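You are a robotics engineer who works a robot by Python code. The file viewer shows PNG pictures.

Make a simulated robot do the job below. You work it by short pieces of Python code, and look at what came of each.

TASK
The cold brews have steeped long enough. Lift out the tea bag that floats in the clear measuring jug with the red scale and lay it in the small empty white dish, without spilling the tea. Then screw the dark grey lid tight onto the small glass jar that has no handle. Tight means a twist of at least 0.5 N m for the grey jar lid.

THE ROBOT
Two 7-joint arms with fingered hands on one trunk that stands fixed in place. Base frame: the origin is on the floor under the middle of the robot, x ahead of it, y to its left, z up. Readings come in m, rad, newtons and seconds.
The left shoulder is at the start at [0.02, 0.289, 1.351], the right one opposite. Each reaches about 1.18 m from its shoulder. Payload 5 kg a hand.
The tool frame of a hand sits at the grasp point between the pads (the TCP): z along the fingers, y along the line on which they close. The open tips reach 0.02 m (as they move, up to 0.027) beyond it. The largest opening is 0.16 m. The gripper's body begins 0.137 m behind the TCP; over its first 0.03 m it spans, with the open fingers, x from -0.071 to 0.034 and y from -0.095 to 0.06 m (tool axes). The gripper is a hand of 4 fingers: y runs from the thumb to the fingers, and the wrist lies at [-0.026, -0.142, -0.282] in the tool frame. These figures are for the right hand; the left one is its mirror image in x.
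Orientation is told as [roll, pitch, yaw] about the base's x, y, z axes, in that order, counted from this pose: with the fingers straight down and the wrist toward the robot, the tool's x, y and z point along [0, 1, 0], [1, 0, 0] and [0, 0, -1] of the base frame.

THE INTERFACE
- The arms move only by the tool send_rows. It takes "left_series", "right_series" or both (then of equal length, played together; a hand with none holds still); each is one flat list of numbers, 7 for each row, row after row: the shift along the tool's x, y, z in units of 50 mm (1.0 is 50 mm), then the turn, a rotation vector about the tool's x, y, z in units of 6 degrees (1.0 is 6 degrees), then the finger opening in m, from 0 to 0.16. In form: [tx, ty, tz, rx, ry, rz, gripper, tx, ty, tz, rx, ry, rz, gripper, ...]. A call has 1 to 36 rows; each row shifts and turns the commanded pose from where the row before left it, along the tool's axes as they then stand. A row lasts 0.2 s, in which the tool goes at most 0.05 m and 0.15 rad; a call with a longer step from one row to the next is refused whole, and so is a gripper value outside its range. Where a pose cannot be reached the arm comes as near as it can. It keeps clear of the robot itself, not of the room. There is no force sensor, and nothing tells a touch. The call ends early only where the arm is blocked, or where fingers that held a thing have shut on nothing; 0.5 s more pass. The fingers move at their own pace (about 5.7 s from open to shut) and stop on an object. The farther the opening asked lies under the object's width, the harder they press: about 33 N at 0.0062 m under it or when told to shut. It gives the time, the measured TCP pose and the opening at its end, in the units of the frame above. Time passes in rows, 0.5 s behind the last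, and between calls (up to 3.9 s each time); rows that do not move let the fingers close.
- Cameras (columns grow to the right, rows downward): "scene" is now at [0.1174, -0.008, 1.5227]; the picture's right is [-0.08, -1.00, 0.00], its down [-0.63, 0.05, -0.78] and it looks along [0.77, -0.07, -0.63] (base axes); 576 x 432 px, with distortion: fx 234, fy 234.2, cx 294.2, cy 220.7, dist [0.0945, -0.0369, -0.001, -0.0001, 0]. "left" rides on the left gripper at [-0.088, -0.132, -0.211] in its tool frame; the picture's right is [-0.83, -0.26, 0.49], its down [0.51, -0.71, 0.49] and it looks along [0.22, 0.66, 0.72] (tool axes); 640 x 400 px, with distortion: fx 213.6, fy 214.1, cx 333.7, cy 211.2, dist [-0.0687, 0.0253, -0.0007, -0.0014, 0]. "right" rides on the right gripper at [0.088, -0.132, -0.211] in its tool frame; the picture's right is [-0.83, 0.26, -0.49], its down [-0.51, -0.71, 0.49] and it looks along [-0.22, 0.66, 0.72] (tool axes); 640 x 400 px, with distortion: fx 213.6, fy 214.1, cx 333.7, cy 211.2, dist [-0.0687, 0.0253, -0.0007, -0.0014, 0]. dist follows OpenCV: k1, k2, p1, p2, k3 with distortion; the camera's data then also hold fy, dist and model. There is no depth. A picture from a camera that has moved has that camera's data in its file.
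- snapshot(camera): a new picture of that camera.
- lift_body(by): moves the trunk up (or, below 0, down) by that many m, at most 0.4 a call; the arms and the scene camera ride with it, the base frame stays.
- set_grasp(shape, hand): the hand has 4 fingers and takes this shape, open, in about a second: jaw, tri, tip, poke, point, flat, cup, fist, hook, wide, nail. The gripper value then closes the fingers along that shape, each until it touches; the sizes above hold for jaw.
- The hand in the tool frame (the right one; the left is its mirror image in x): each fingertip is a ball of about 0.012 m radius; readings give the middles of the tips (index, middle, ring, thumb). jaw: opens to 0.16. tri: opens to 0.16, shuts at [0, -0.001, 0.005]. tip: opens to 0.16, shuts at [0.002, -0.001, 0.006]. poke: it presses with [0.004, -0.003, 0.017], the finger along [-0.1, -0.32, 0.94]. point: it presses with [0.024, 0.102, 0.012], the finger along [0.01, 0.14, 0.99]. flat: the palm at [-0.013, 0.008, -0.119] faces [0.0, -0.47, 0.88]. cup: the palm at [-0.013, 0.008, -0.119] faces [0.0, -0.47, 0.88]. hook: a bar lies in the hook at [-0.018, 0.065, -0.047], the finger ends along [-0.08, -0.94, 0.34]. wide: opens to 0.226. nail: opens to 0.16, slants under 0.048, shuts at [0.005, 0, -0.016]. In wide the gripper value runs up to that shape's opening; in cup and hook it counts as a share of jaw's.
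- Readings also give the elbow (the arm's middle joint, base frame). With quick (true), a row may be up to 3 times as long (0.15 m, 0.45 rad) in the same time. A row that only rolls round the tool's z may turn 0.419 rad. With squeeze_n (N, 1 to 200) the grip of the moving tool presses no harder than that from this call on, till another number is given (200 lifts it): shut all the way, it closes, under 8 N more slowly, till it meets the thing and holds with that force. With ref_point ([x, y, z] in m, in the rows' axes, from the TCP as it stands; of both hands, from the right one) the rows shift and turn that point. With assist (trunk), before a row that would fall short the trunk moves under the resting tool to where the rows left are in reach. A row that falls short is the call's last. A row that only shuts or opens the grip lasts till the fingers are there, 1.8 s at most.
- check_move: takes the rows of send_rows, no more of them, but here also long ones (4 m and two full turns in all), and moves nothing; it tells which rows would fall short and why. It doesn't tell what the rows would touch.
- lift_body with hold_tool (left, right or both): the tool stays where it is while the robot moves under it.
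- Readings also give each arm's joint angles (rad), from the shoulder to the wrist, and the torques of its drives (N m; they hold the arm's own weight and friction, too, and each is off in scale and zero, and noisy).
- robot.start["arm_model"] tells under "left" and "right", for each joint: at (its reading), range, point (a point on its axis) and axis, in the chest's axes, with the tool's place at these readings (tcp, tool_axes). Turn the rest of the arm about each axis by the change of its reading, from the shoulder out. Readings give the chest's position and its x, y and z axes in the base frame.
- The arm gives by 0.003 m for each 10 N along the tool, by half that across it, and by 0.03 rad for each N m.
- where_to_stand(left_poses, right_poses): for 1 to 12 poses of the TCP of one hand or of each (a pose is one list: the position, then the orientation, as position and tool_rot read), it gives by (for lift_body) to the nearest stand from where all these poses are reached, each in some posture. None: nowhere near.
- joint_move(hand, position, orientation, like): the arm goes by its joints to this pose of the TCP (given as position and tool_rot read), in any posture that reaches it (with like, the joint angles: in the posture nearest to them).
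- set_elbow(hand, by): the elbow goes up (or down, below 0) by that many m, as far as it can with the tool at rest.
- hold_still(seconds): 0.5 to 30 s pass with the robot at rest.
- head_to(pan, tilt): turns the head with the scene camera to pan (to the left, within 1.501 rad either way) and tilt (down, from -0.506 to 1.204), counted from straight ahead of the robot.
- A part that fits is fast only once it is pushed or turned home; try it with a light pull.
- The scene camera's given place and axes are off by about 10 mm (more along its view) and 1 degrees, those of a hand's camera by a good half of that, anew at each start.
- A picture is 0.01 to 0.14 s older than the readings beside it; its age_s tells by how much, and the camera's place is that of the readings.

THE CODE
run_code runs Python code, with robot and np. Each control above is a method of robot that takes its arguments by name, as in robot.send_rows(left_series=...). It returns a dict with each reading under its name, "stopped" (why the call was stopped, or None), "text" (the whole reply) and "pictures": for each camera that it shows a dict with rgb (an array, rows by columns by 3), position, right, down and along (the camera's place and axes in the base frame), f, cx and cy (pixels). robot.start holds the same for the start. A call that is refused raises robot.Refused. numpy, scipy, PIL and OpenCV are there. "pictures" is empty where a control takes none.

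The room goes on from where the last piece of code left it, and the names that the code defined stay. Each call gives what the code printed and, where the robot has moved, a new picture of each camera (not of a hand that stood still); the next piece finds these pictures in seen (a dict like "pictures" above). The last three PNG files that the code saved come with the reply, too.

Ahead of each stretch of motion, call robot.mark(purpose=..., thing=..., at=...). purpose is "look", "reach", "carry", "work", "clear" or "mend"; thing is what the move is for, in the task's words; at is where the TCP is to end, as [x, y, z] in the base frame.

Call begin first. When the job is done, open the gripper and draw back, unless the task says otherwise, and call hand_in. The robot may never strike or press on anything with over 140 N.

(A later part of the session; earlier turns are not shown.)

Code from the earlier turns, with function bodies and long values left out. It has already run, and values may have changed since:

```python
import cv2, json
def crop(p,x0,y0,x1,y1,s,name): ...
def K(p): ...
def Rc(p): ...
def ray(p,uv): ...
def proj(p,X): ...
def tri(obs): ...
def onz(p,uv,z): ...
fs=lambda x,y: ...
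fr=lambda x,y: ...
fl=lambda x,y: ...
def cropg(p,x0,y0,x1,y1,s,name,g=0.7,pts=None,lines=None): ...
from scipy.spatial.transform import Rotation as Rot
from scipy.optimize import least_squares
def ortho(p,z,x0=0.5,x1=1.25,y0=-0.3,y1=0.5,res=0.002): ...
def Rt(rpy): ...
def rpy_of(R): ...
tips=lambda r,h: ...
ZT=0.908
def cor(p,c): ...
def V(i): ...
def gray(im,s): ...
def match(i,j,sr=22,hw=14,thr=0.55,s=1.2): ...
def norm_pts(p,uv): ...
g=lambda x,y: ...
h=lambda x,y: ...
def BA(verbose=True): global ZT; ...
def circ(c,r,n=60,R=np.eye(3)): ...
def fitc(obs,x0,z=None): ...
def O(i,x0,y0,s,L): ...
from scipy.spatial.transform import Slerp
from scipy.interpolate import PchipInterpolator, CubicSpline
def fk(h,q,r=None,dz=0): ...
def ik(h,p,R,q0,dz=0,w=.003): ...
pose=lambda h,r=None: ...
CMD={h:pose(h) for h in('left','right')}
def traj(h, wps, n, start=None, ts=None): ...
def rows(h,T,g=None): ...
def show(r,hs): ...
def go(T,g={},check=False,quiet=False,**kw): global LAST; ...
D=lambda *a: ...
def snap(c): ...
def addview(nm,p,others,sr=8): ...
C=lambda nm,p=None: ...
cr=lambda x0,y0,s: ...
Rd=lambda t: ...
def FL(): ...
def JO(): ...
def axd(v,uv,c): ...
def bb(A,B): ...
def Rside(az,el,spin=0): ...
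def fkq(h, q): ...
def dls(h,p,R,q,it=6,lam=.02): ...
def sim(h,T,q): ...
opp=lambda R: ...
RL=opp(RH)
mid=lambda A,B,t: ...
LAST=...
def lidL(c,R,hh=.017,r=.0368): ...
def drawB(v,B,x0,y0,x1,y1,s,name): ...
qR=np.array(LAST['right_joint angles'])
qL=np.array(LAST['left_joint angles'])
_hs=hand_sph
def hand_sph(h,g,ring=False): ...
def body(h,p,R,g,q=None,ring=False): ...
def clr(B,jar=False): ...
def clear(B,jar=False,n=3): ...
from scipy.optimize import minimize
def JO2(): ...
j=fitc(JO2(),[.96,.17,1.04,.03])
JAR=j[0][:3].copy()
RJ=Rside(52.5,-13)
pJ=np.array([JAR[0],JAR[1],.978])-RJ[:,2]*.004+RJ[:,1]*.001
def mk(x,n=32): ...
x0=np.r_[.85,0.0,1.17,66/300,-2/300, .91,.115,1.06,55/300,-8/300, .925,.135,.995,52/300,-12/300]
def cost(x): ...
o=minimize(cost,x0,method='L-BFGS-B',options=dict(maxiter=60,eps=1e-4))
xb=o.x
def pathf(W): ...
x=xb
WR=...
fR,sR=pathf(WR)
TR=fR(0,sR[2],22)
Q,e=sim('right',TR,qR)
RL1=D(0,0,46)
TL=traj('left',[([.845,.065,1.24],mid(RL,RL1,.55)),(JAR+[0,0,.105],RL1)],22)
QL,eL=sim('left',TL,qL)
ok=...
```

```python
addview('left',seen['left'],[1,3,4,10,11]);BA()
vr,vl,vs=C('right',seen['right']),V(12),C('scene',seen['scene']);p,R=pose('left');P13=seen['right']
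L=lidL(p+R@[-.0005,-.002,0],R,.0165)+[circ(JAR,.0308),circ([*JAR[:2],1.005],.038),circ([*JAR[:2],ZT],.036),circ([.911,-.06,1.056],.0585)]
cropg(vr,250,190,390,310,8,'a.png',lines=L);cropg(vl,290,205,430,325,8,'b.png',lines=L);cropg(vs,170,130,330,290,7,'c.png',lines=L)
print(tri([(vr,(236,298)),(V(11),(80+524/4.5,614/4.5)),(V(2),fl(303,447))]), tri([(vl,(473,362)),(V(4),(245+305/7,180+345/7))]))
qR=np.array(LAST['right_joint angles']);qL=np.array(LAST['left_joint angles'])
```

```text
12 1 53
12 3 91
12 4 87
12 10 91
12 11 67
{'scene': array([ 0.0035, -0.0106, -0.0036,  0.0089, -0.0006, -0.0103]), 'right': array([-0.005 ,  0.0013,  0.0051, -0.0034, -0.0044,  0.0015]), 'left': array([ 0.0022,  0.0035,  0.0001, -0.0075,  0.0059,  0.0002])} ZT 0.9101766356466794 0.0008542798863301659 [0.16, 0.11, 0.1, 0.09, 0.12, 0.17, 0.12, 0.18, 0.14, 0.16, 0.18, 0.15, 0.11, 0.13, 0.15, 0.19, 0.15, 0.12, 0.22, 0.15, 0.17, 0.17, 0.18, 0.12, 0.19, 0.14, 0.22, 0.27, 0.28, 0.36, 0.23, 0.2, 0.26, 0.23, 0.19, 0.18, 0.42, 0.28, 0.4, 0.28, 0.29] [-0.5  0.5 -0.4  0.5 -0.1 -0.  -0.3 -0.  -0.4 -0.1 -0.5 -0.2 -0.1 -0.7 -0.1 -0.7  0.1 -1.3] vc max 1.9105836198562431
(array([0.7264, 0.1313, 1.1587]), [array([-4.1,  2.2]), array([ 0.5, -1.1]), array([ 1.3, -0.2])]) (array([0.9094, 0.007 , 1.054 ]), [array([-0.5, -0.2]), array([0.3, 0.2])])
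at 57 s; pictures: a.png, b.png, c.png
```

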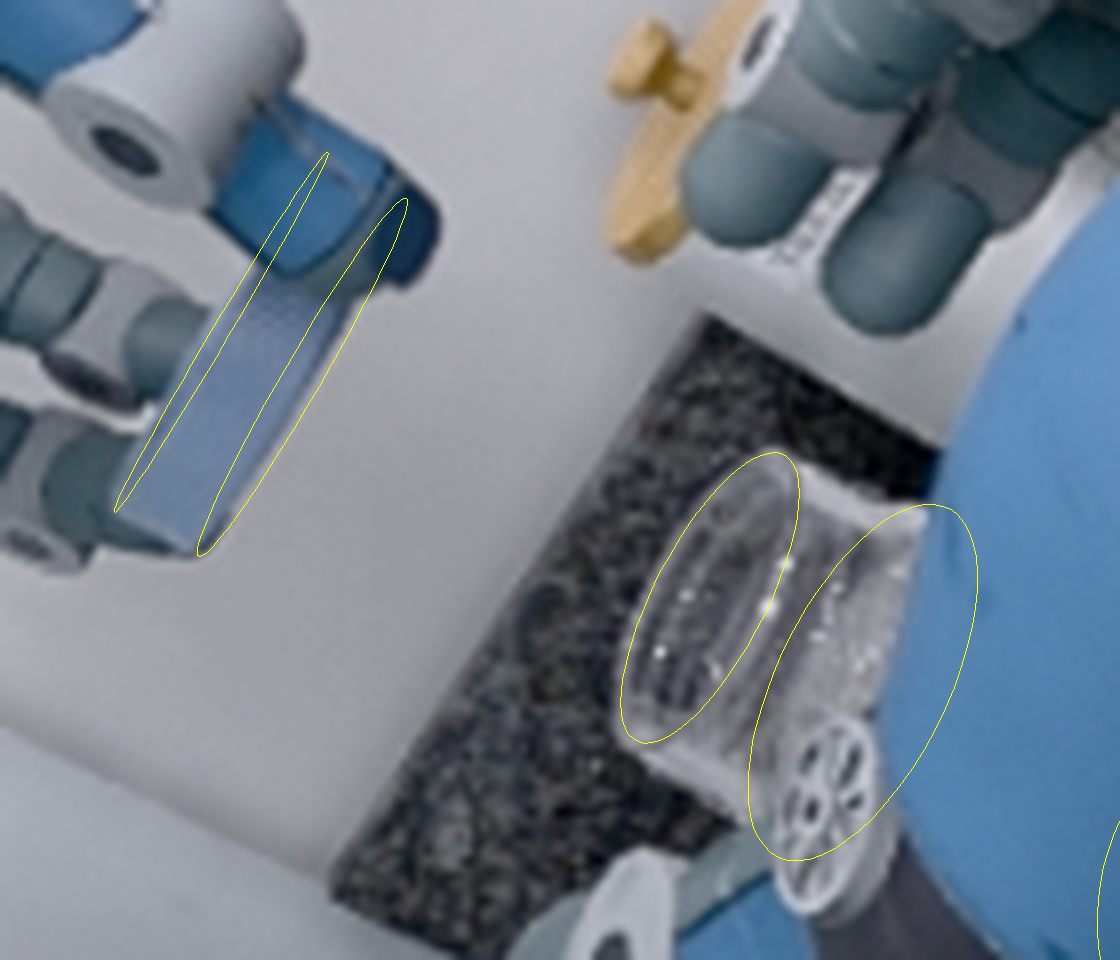

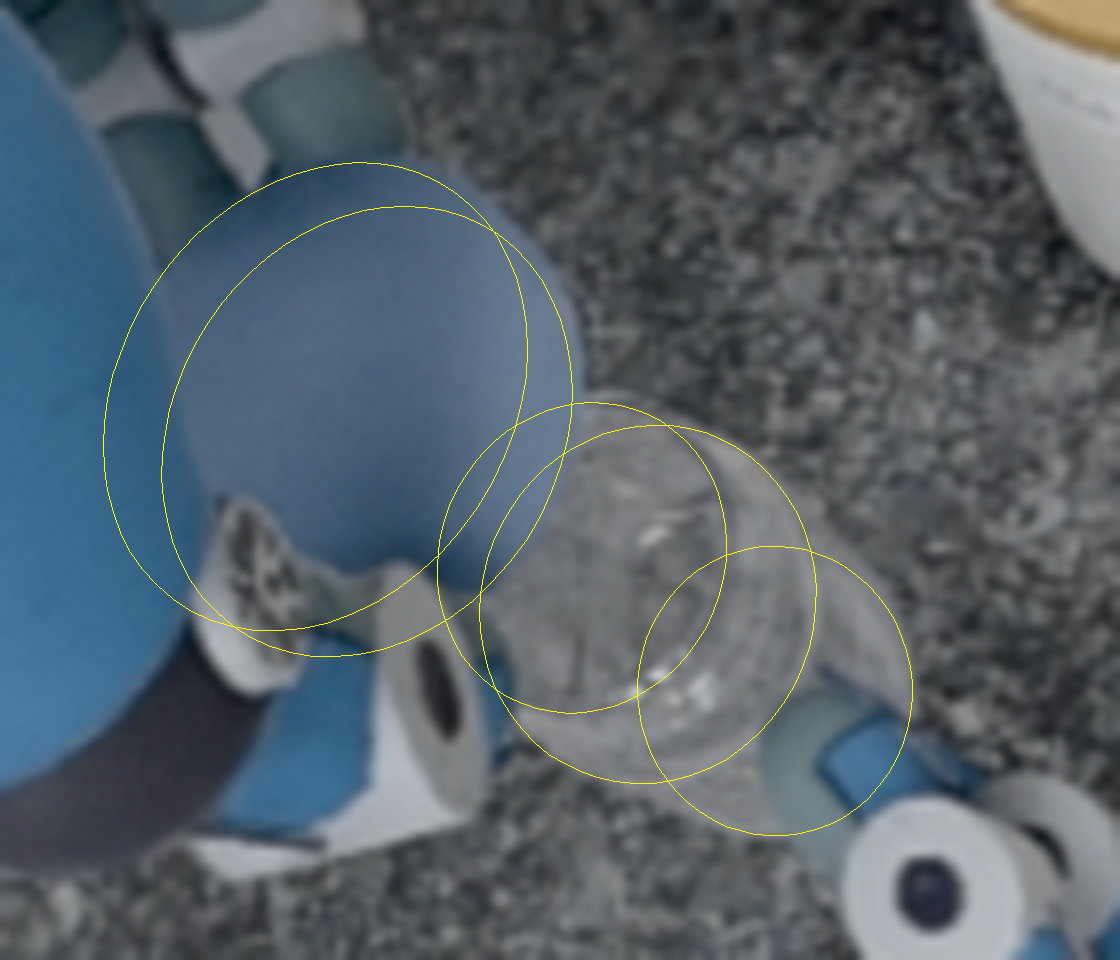

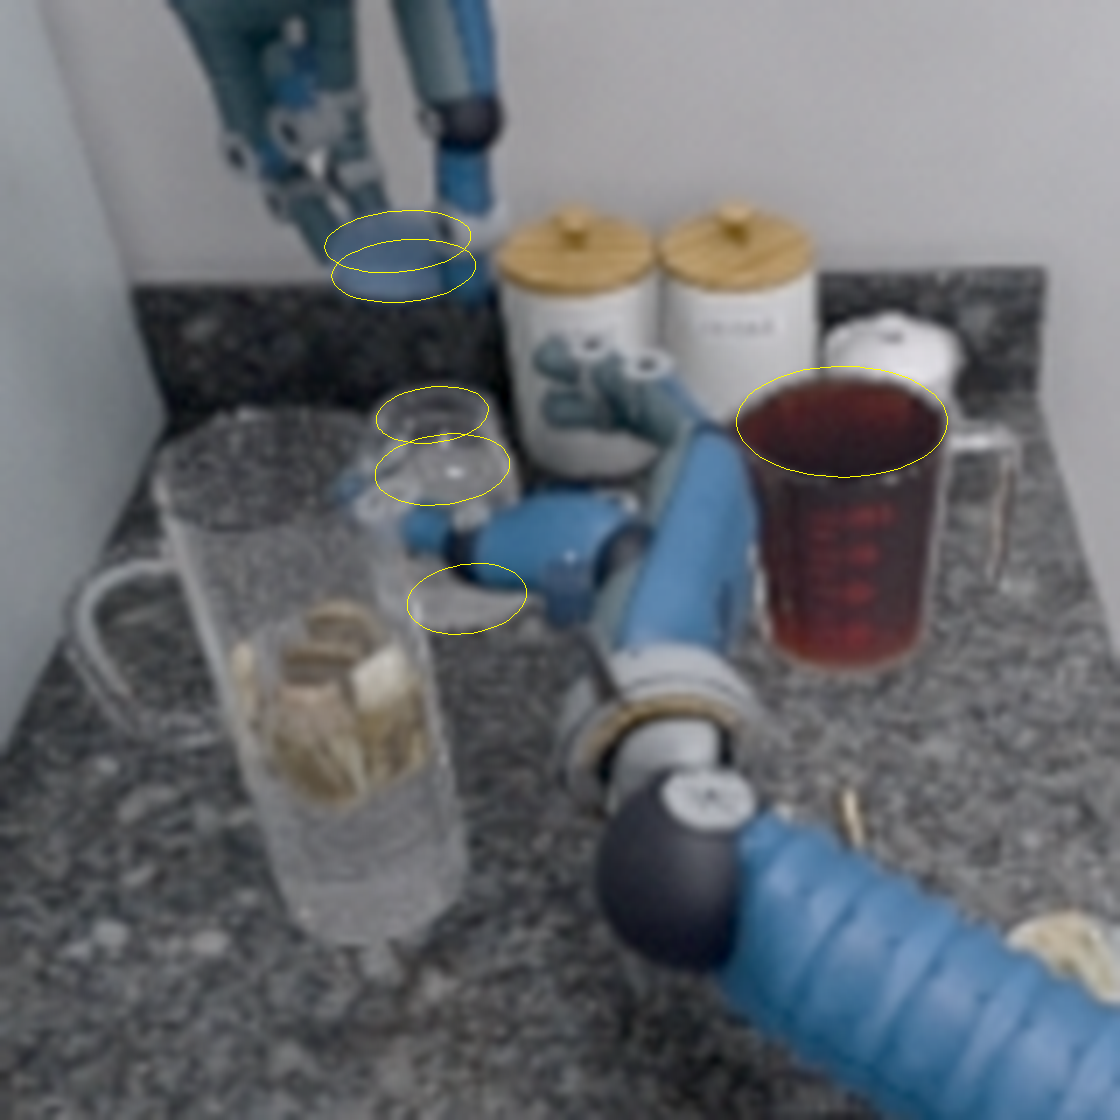

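```python
off=np.array([.0025,.001,-.001])
TR=fR(sR[2],1,15);TR=[(p+off*(i+1)/15,R) for i,(p,R) in enumerate(TR)]
TL=traj('left',[(JAR+[.002,0,.045],RL1)],15)
go({'right':TR,'left':TL},check=True)
robot.mark(purpose='reach',thing='small glass jar, to hold it',at=TR[-1][0].tolist())
r=go({'right':TR,'left':TL},{'right':[.108]*11+[.098]*4})
vr,vl,vs=C('right'),C('left'),C('scene');p,R=pose('left');tp=tips(LAST,'right');print(tp,np.hypot(*(tp-JAR)[:,:2].T))
L=lidL(p+R@[-.0005,-.002,0],R,.0165)+[circ(JAR,.0308)]
cropg(vr,220,150,400,330,6,'a.png',lines=L);cropg(vl,280,205,480,400,5.5,'b.png',lines=L);cropg(vs,170,130,330,290,7,'c.png',lines=L)
```

```text
every row is in reach
left fingertips at the last pose, as now bent (base frame): [[0.995, 0.191, 1.083], [0.972, 0.212, 1.083], [0.917, 0.196, 1.192], [0.921, 0.134, 1.084]]
right fingertips at the last pose, as now bent (base frame): [[1.011, 0.134, 0.994], [1.007, 0.128, 0.963], [0.887, 0.098, 0.955], [0.902, 0.212, 0.978]]
right [0.954  0.1664 0.9793] [ 76.9   0.1 -37.5] open 0.098 err mm [-0.4 -1.4  1.4] rot err [-0.0009  0.002   0.0005]
  q [0.834, -0.009, 2.11, 1.011, -0.613, 0.578, -0.354] tau [51.12, -11.43, 12.05, 31.89, -2.44, -1.06, -0.34] elbow [0.3665, -0.2568, 1.0635]
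  tips [[0.015, 0.0619, 0.006], [-0.0148, 0.0597, 0.0056], [-0.045, -0.0111, -0.0876], [0.0001, -0.0634, 0.005]]
left [0.9544 0.1691 1.0885] [-0.2  0.1 46.1] open 0.0655 err mm [-1.1 -1.4  2.2] rot err [-0.0035 -0.0008  0.0012]
  q [1.953, -0.379, -0.323, 0.735, -0.164, -0.913, 1.192] tau [52.39, 3.77, -12.0, -20.25, -2.37, 1.62, 0.42] elbow [0.4221, 0.1348, 1.4754]
  tips [[-0.0156, 0.0443, 0.0073], [0.0149, 0.043, 0.0063], [0.0452, -0.0073, -0.1033], [-0.0015, -0.0488, 0.0036]]
t 61.3 stopped None chest [0.0125, 0.0012, 1.3497]
[[1.0088 0.1361 0.9925]
 [1.0026 0.1318 0.9636]
 [0.8871 0.0974 0.9554]
 [0.9067 0.2089 0.9783]] [0.0651 0.0626 0.0988 0.0605]
at 61 s; pictures: scene, right, left, a.png, b.png, c.png
```

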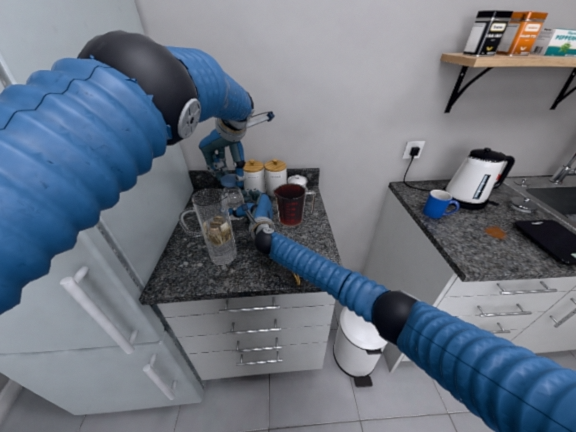

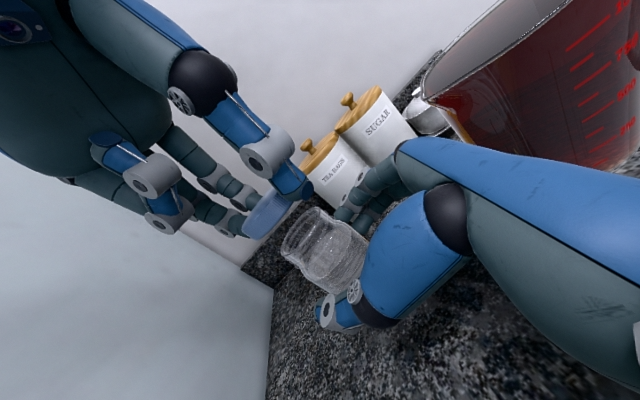

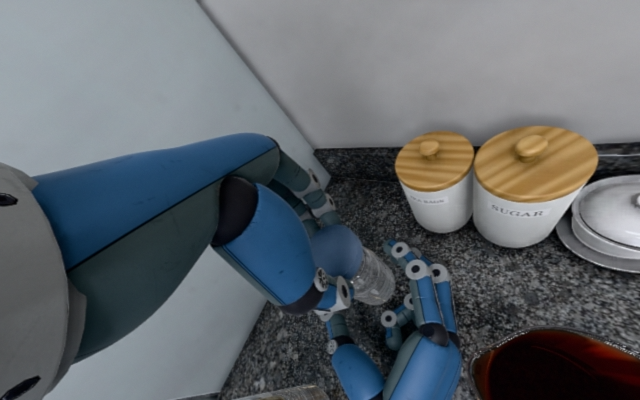

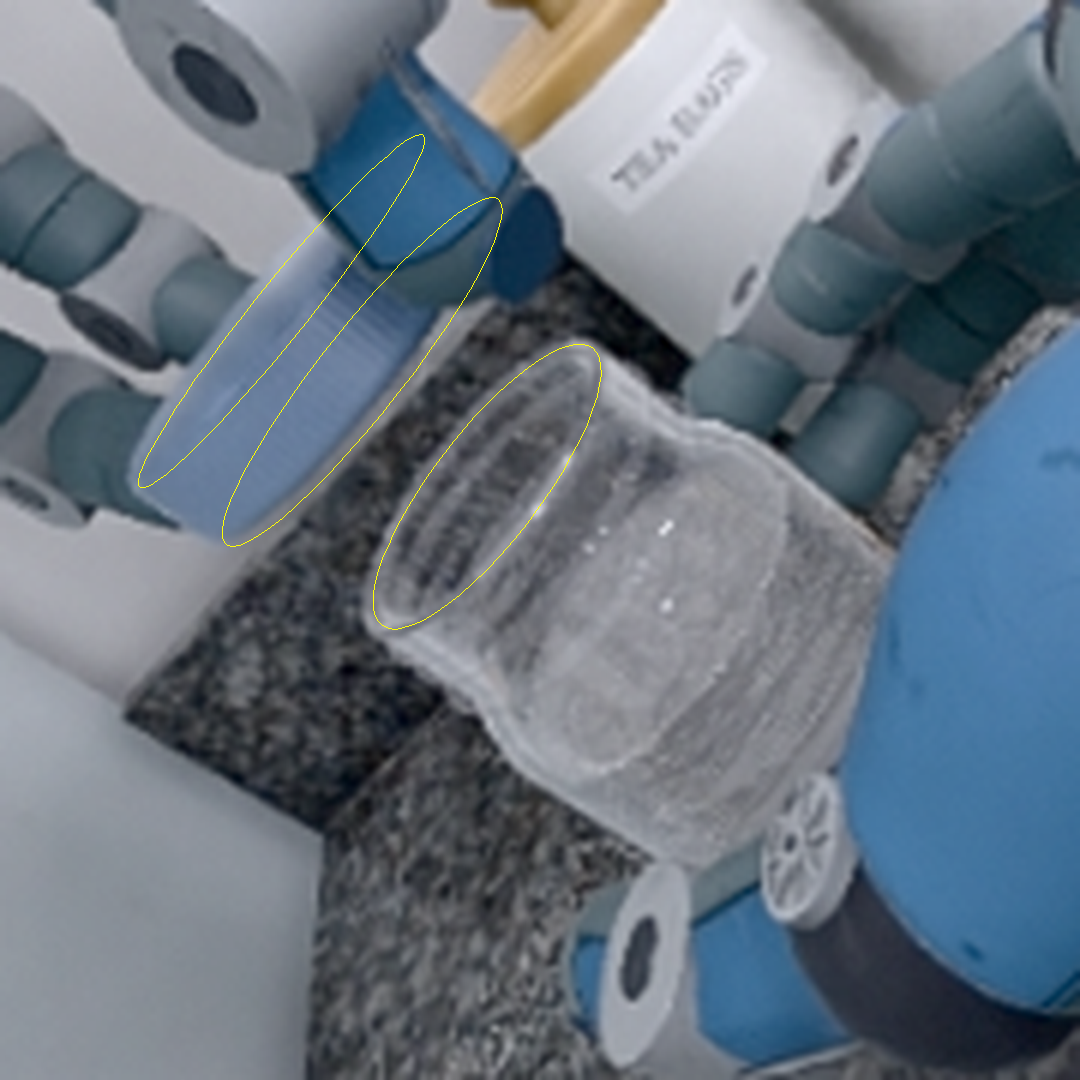

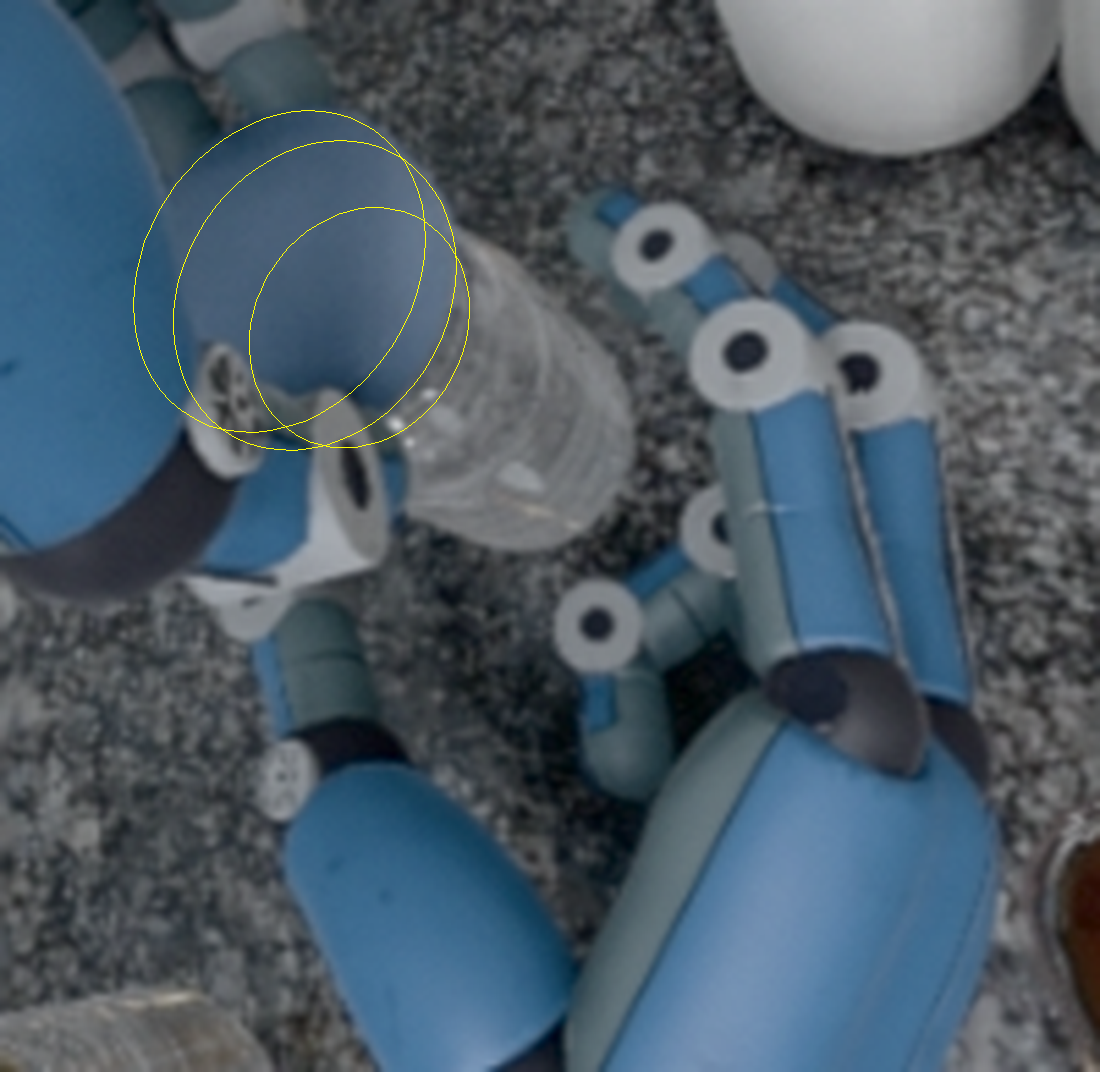

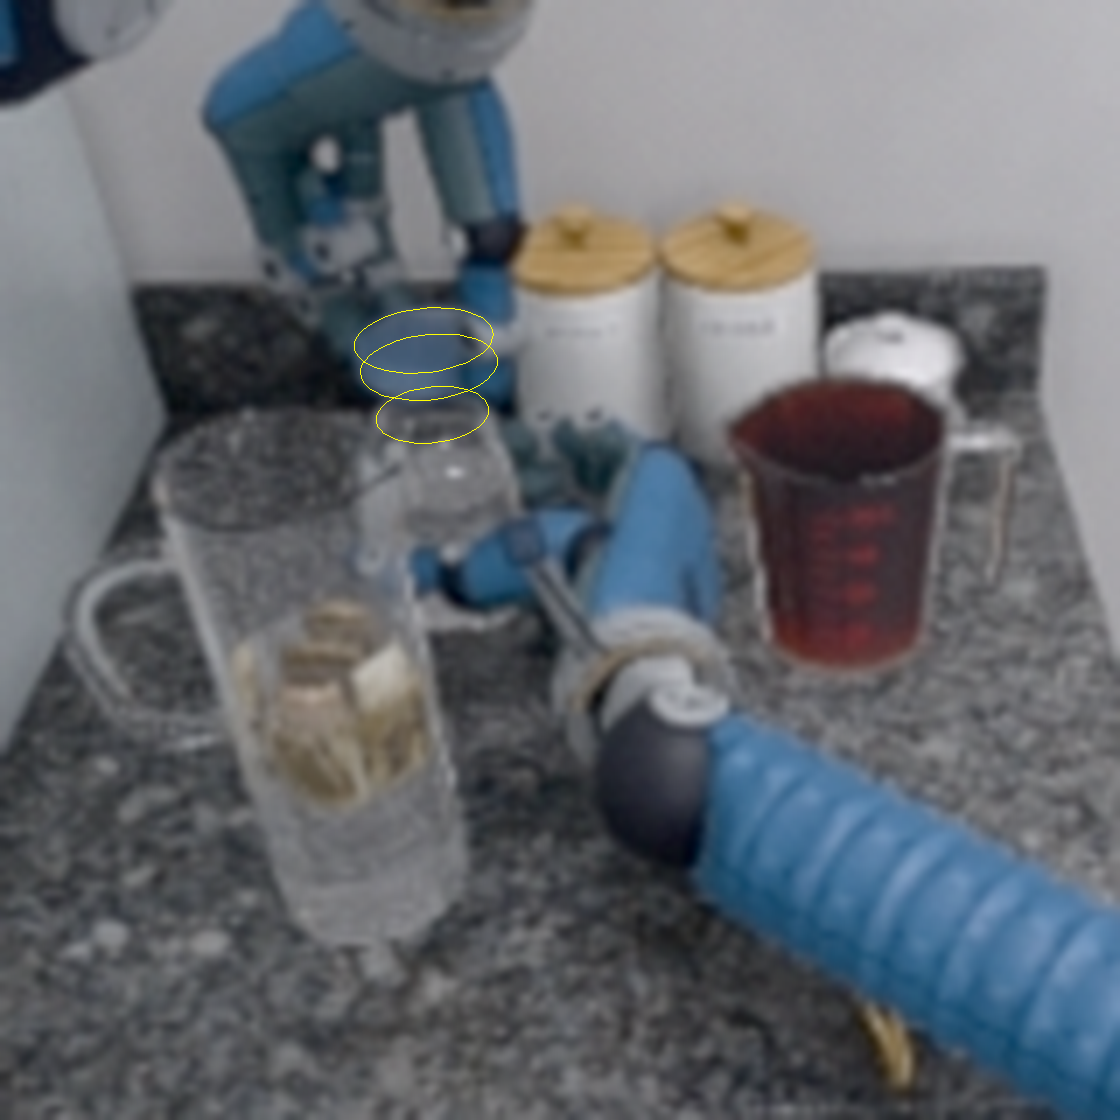

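```python
PR14,PL14=seen['right'],seen['left']
r=go({'right':[CMD['right']]*2},{'right':0.},squeeze_n=30)
vr,vl,vs=C('right'),C('left'),C('scene');p,R=pose('left');tp=tips(LAST,'right');print(tp,np.hypot(*(tp-JAR)[:,:2].T));show(r,['left'])
L=lidL(p+R@[-.0005,-.002,0],R,.0165)+[circ(JAR,.0308)]
cropg(vr,230,165,380,315,8,'a.png');cropg(vl,300,215,420,335,9,'b.png',lines=[circ([*JAR[:2],z],rr) for z,rr in((1.002,.038),(ZT+.006,.0375),(1.035,.0325))]);cropg(vr,230,165,380,315,8,'c.png',lines=L)
```

```text
right [0.9541 0.1667 0.9789] [ 76.8   0.2 -37.4] open 0.0683 err mm [-0.3 -1.1  1. ] rot err [0.0001 0.0049 0.0015]
  q [0.836, -0.007, 2.11, 1.011, -0.609, 0.576, -0.356] tau [51.9, -10.89, 13.35, 33.0, -2.47, -0.72, -0.57] elbow [0.3665, -0.2568, 1.0635]
  tips [[0.0159, 0.044, 0.0056], [-0.0153, 0.0451, 0.0058], [-0.0441, -0.0091, -0.1001], [-0.0007, -0.0508, 0.0054]]
t 63.5 stopped None chest [0.0126, 0.0013, 1.3497]
[[0.9946 0.1471 0.9929]
 [0.9912 0.1411 0.9625]
 [0.8815 0.0869 0.9588]
 [0.9168 0.2016 0.9772]] [0.0473 0.0478 0.1104 0.0481]
left [0.9544 0.1693 1.0884] [-0.1  0.1 46.1] open 0.0655 err mm [-1.1 -1.2  2.1] rot err [-0.0021  0.0007  0.0011]
  q [1.953, -0.379, -0.323, 0.735, -0.164, -0.913, 1.192] tau [54.77, 4.83, -10.65, -19.8, -2.26, 1.47, 0.09] elbow [0.4221, 0.1348, 1.4754]
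  tips [[-0.0156, 0.0443, 0.0073], [0.0149, 0.043, 0.0063], [0.0452, -0.0073, -0.1033], [-0.0015, -0.0488, 0.0036]]
t 63.5 stopped None chest [0.0126, 0.0013, 1.3497]
at 64 s; pictures: scene, right, a.png, b.png, c.png
```

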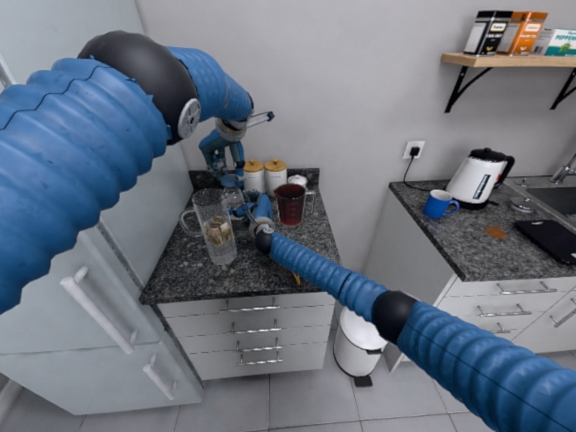

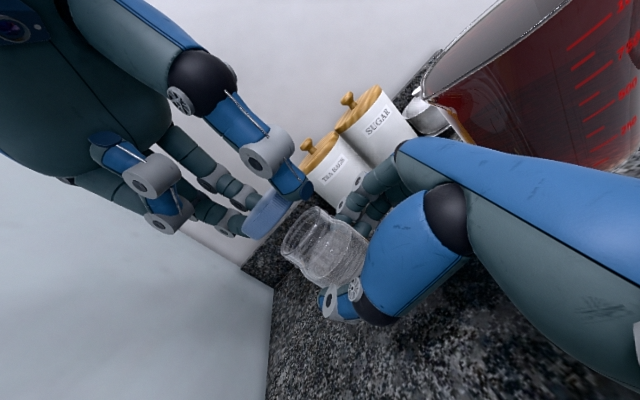

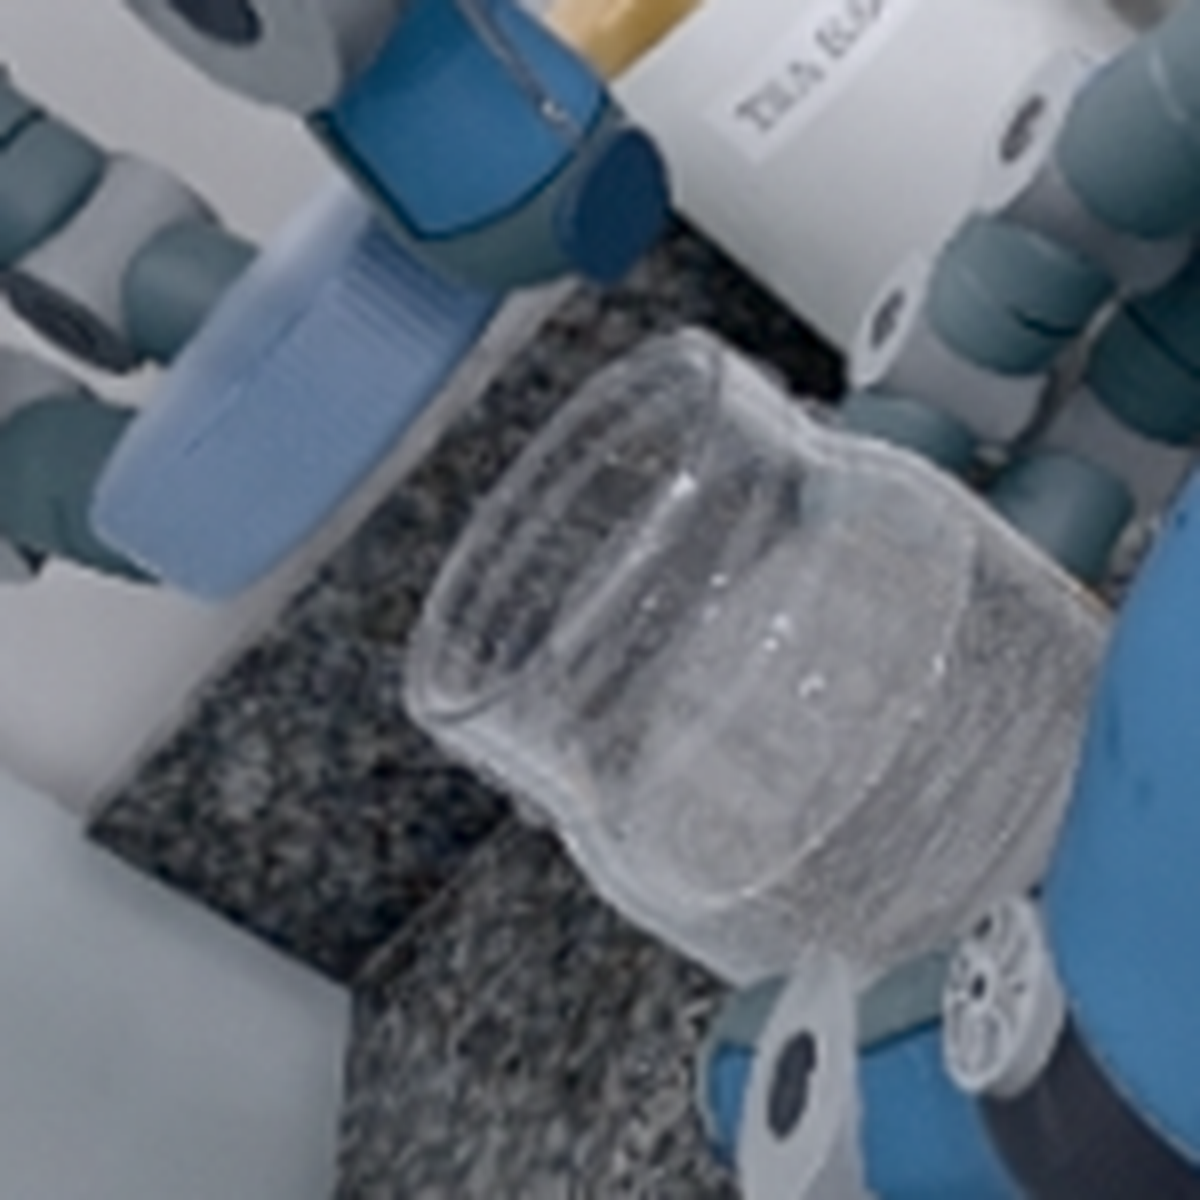

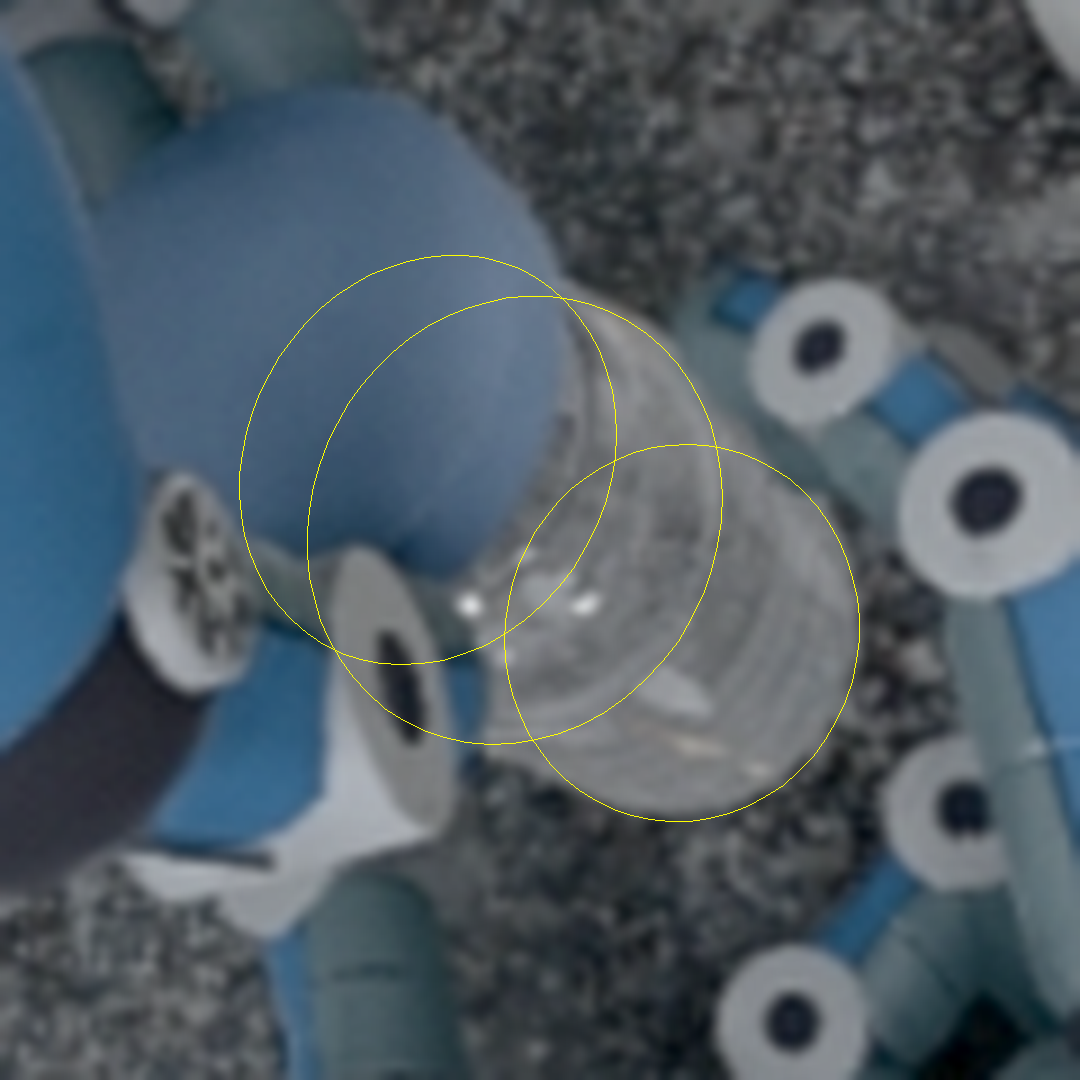

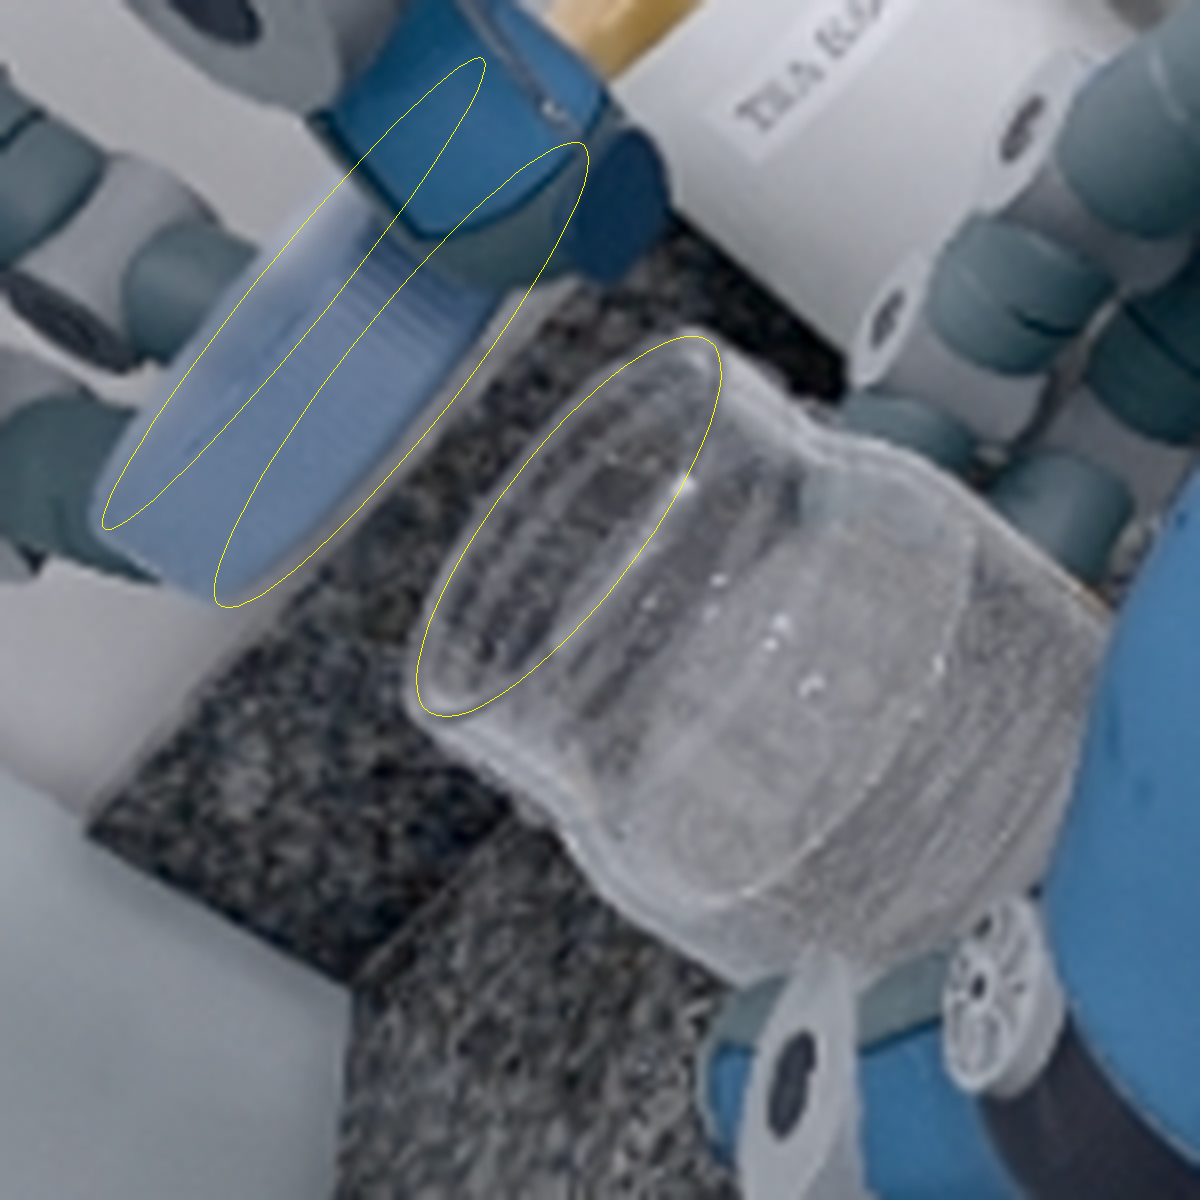

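```python
def sd(v,X,uvs):
    hull=cv2.convexHull((proj(v,X)).astype(np.float32),returnPoints=False)[:,0];P=proj(v,X)[hull];Q=np.roll(P,-1,0);e=Q-P
    n=np.c_[e[:,1],-e[:,0]]/np.linalg.norm(e,axis=1)[:,None]
    if ((P-P.mean(0))*n).sum()<0:n=-n
    return ((np.array(uvs)[:,None]-P[None])*n[None]).sum(2).max(1)
a,b=cr(230,165,8),cr(300,215,9);A=lambda L:[a(*u) for u in L];B_=lambda L:[b(*u) for u in L]
lr=A([(335,185),(270,237),(200,335),(140,435),(95,500),(100,535),(150,570),(195,597),(230,595),(300,540),(370,460),(440,375),(490,315)])
ll=B_([(105,205),(170,140),(250,100),(330,88),(400,98),(450,130),(510,190),(550,260),(563,340),(550,430),(510,510),(465,565)])
def lidX(x):
    R=Rot.from_rotvec([x[3],x[4],0]).as_matrix();c=x[:3]
    return np.vstack([circ(c,x[5]-.0015,120,R),circ(c-R[:,2]*.0015,x[5],120,R),circ(c-R[:,2]*x[6],x[5],120,R)])
o=least_squares(lambda x:np.r_[sd(vr,lidX(x),lr),sd(vl,lidX(x),ll),(x[5]-.037)/.002,(x[6]-.017)/.003],[.953,.168,1.088,0,0,.037,.017],x_scale=.01,diff_step=1e-4);LX=o.x;print(LX,np.std(o.fun))
jr=A([(688,325),(620,360),(540,430),(470,520),(420,620),(403,690),(440,742),(740,350)]);jb=A([(950,478),(1020,540),(1100,603),(620,905),(680,947),(735,982)])
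jl=B_([(660,335),(730,410),(800,485),(855,600),(850,690),(800,770),(700,818),(600,805),(520,765)])
def jf(x):
    nk=np.vstack([circ(x[:3],x[3]-.001,120),circ(x[:3]-[0,0,.001],x[3],120),circ(x[:3]-[0,0,.02],x[3],120)]);bd=np.vstack([circ([*x[:2],1.004],x[4],120),circ([*x[:2],ZT+x[5]],x[4],120)])
    return np.r_[sd(vr,nk,jr),sd(vr,bd,jb),sd(vl,bd,jl),(x[5]-.006)/.006]
o=least_squares(jf,[*JAR,.0325,.038,.006],x_scale=.01,diff_step=1e-4);JX=o.x;print(JX,np.std(o.fun))
p,R=pose('left');print('lid in tool',R.T@(LX[:3]-p),'jar-lid',JX[:3]-LX[:3],'cmd',CMD['left'][0])
```

```text
[ 0.9537  0.168   1.0902 -0.0061  0.013   0.0375  0.0162] 0.354935156690251
[0.9542 0.1711 1.0423 0.033  0.0382 0.0067] 0.22641149370378252
lid in tool [-0.0004 -0.0015 -0.0018] jar-lid [ 0.0005  0.0032 -0.0478] cmd [0.9555 0.1705 1.0863]
at 64 s; pictures: none, as the robot has not moved
```

```python
lo_=np.array([-.0004,-.0015,0]);AXC=CMD['left'][0]+RL1@lo_+[.0005,.003,0]
def LP(yaw,z): R=D(0,0,yaw);return np.array([AXC[0],AXC[1],z])-R@lo_,R
tau0=np.array(LAST['left_joint torques'])
T=traj('left',[LP(46,1.068),LP(46,1.0445)],10)
robot.mark(purpose='carry',thing='dark grey lid onto the small glass jar',at=T[-1][0].tolist())
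r=go({'left':T})
def look():
    global vr,vl
    vr,vl=C('right'),C('left');p,R=pose('left')
    L=lidL(p+R@[-.0004,-.0015,-.0018],R,.0162,.0375)+[circ(JX[:3],.033)]
    cropg(vr,230,165,380,315,7,'a.png',lines=L);cropg(vl,280,190,440,350,6,'b.png')
look()
```

```text
left [0.9544 0.1743 1.0492] [-0.2  0.  46.2] open 0.0655 err mm [-1.6  0.8  4.7] rot err [-0.0021 -0.0022  0.0031]
  q [1.899, -0.38, -0.342, 0.733, -0.175, -0.867, 1.223] tau [50.86, 1.15, -8.74, -18.94, -1.47, 1.57, 0.28] elbow [0.4308, 0.1332, 1.4577]
  tips [[-0.0156, 0.0443, 0.0073], [0.0149, 0.043, 0.0063], [0.0452, -0.0073, -0.1033], [0.0006, -0.0488, 0.0034]]
t 65.9 stopped None chest [0.0124, 0.0014, 1.3497]
at 66 s; pictures: scene, left, a.png, b.png
```

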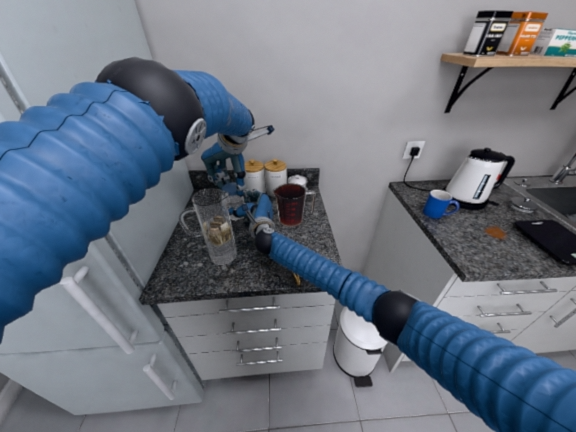

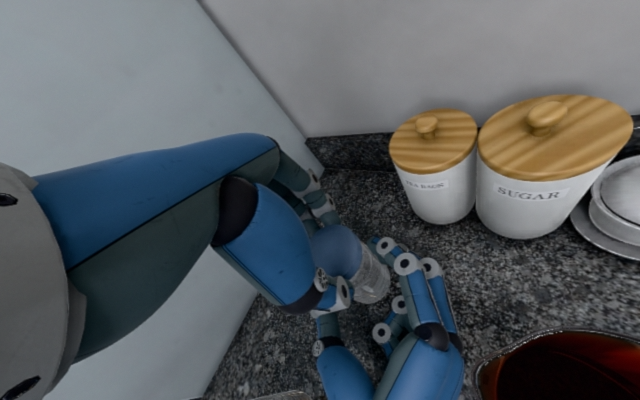

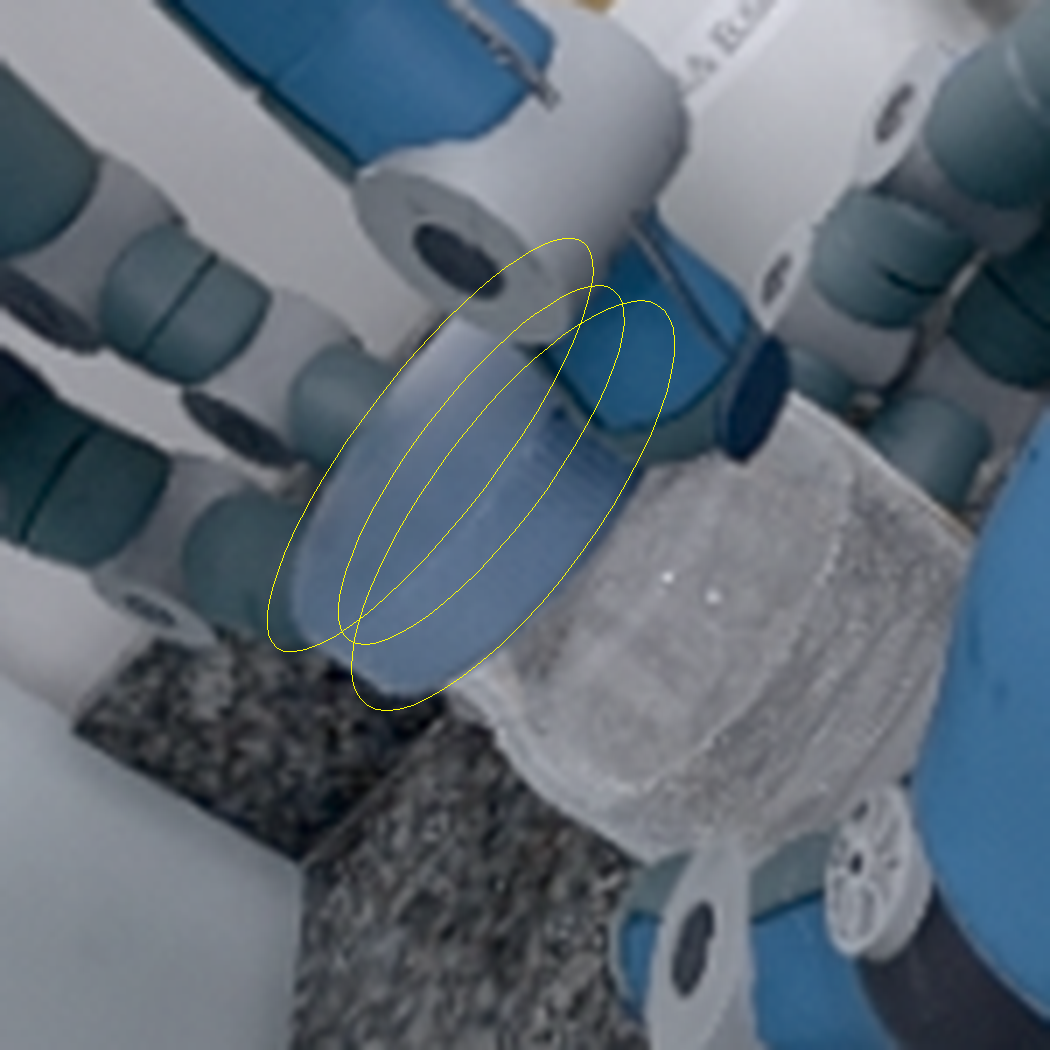

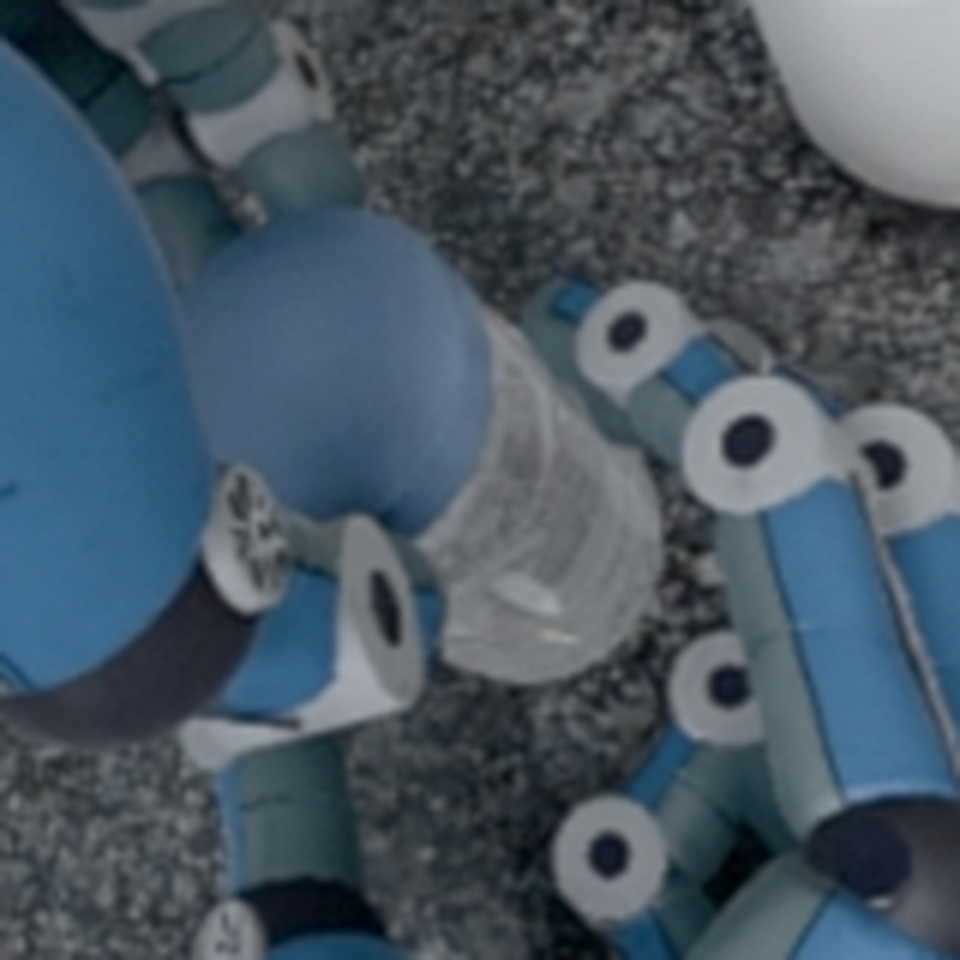

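```python
def turn(y0,y1,z0,z1,n):
    u=np.arange(1,n+1)/n;u=u*u*(3-2*u);return [LP(y0+(y1-y0)*t,z0+(z1-z0)*t) for t in u]
qL=np.array(LAST['left_joint angles']);qR=np.array(LAST['right_joint angles'])
sag=fk('left',qL)[0]-CMD['left'][0];print(sag)
ys=np.arange(46,-46,-3.);T=[(LP(y,1.043)[0]+sag,LP(y,1.043)[1]) for y in ys];Q,e=sim('left',T,qL)
BR=body('right',*pose('right'),.07,qR)
for y,q in list(zip(ys,Q))[::3]:
    B=body('left',*LP(y,1.045),.085,q);print(y,q.round(2),fk('left',q)[2][3].round(3),clear(B,n=2),bb(B,BR))
go({'left':turn(46,-30,1.0445,1.043,16)},check=True)
VR0=vr
```

```text
[-0.0083  0.0012  0.0124]
46.0 [ 1.89 -0.37 -0.34  0.71 -0.18 -0.89  1.21] [0.434 0.138 1.449] [(0.09, 'can1', 8), (0.094, 'pit', 32)] 0.036
37.0 [ 1.95 -0.36 -0.28  0.83 -0.19 -0.73  1.07] [0.429 0.143 1.474] [(0.079, 'can1', 8), (0.091, 'pit', 32)] 0.031
28.0 [ 1.99 -0.32 -0.21  0.91 -0.2  -0.6   0.91] [0.427 0.158 1.494] [(0.069, 'can1', 8), (0.09, 'pit', 39)] 0.027
19.0 [ 2.03 -0.26 -0.12  0.97 -0.23 -0.5   0.75] [0.429 0.181 1.509] [(0.06, 'can1', 8), (0.09, 'pit', 39)] 0.024
10.0 [ 2.04 -0.18 -0.02  1.   -0.27 -0.44  0.56] [0.432 0.213 1.518] [(0.053, 'can1', 8), (0.09, 'pit', 38)] 0.023
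1.0 [ 2.04 -0.08  0.1   1.   -0.31 -0.41  0.37] [0.437 0.25  1.519] [(0.048, 'can1', 8), (0.09, 'fridge', 51)] 0.023
-8.0 [ 2.02  0.02  0.23  0.98 -0.36 -0.41  0.16] [0.442 0.29  1.512] [(0.045, 'can1', 8), (0.05, 'fridge', 46)] 0.023
-17.0 [ 1.98  0.11  0.38  0.94 -0.39 -0.46 -0.07] [0.447 0.326 1.495] [(0.01, 'fridge', 46), (0.046, 'can1', 8)] 0.022
-26.0 [ 1.92  0.18  0.52  0.87 -0.41 -0.54 -0.3 ] [0.451 0.352 1.471] [(-0.02, 'fridge', 46), (0.047, 'can1', 17)] 0.018
-35.0 [ 1.85  0.21  0.65  0.77 -0.4  -0.66 -0.53] [0.456 0.364 1.443] [(-0.037, 'fridge', 46), (0.045, 'can1', 17)] 0.016
-44.0 [ 1.77  0.21  0.77  0.61 -0.38 -0.81 -0.76] [0.462 0.359 1.412] [(-0.038, 'fridge', 46), (0.046, 'can1', 17)] 0.016
every row is in reach
left fingertips at the last pose, as now bent (base frame): [[0.985, 0.136, 1.04], [1.0, 0.163, 1.041], [0.971, 0.214, 1.149], [0.913, 0.196, 1.042]]
at 66 s; pictures: scene
```

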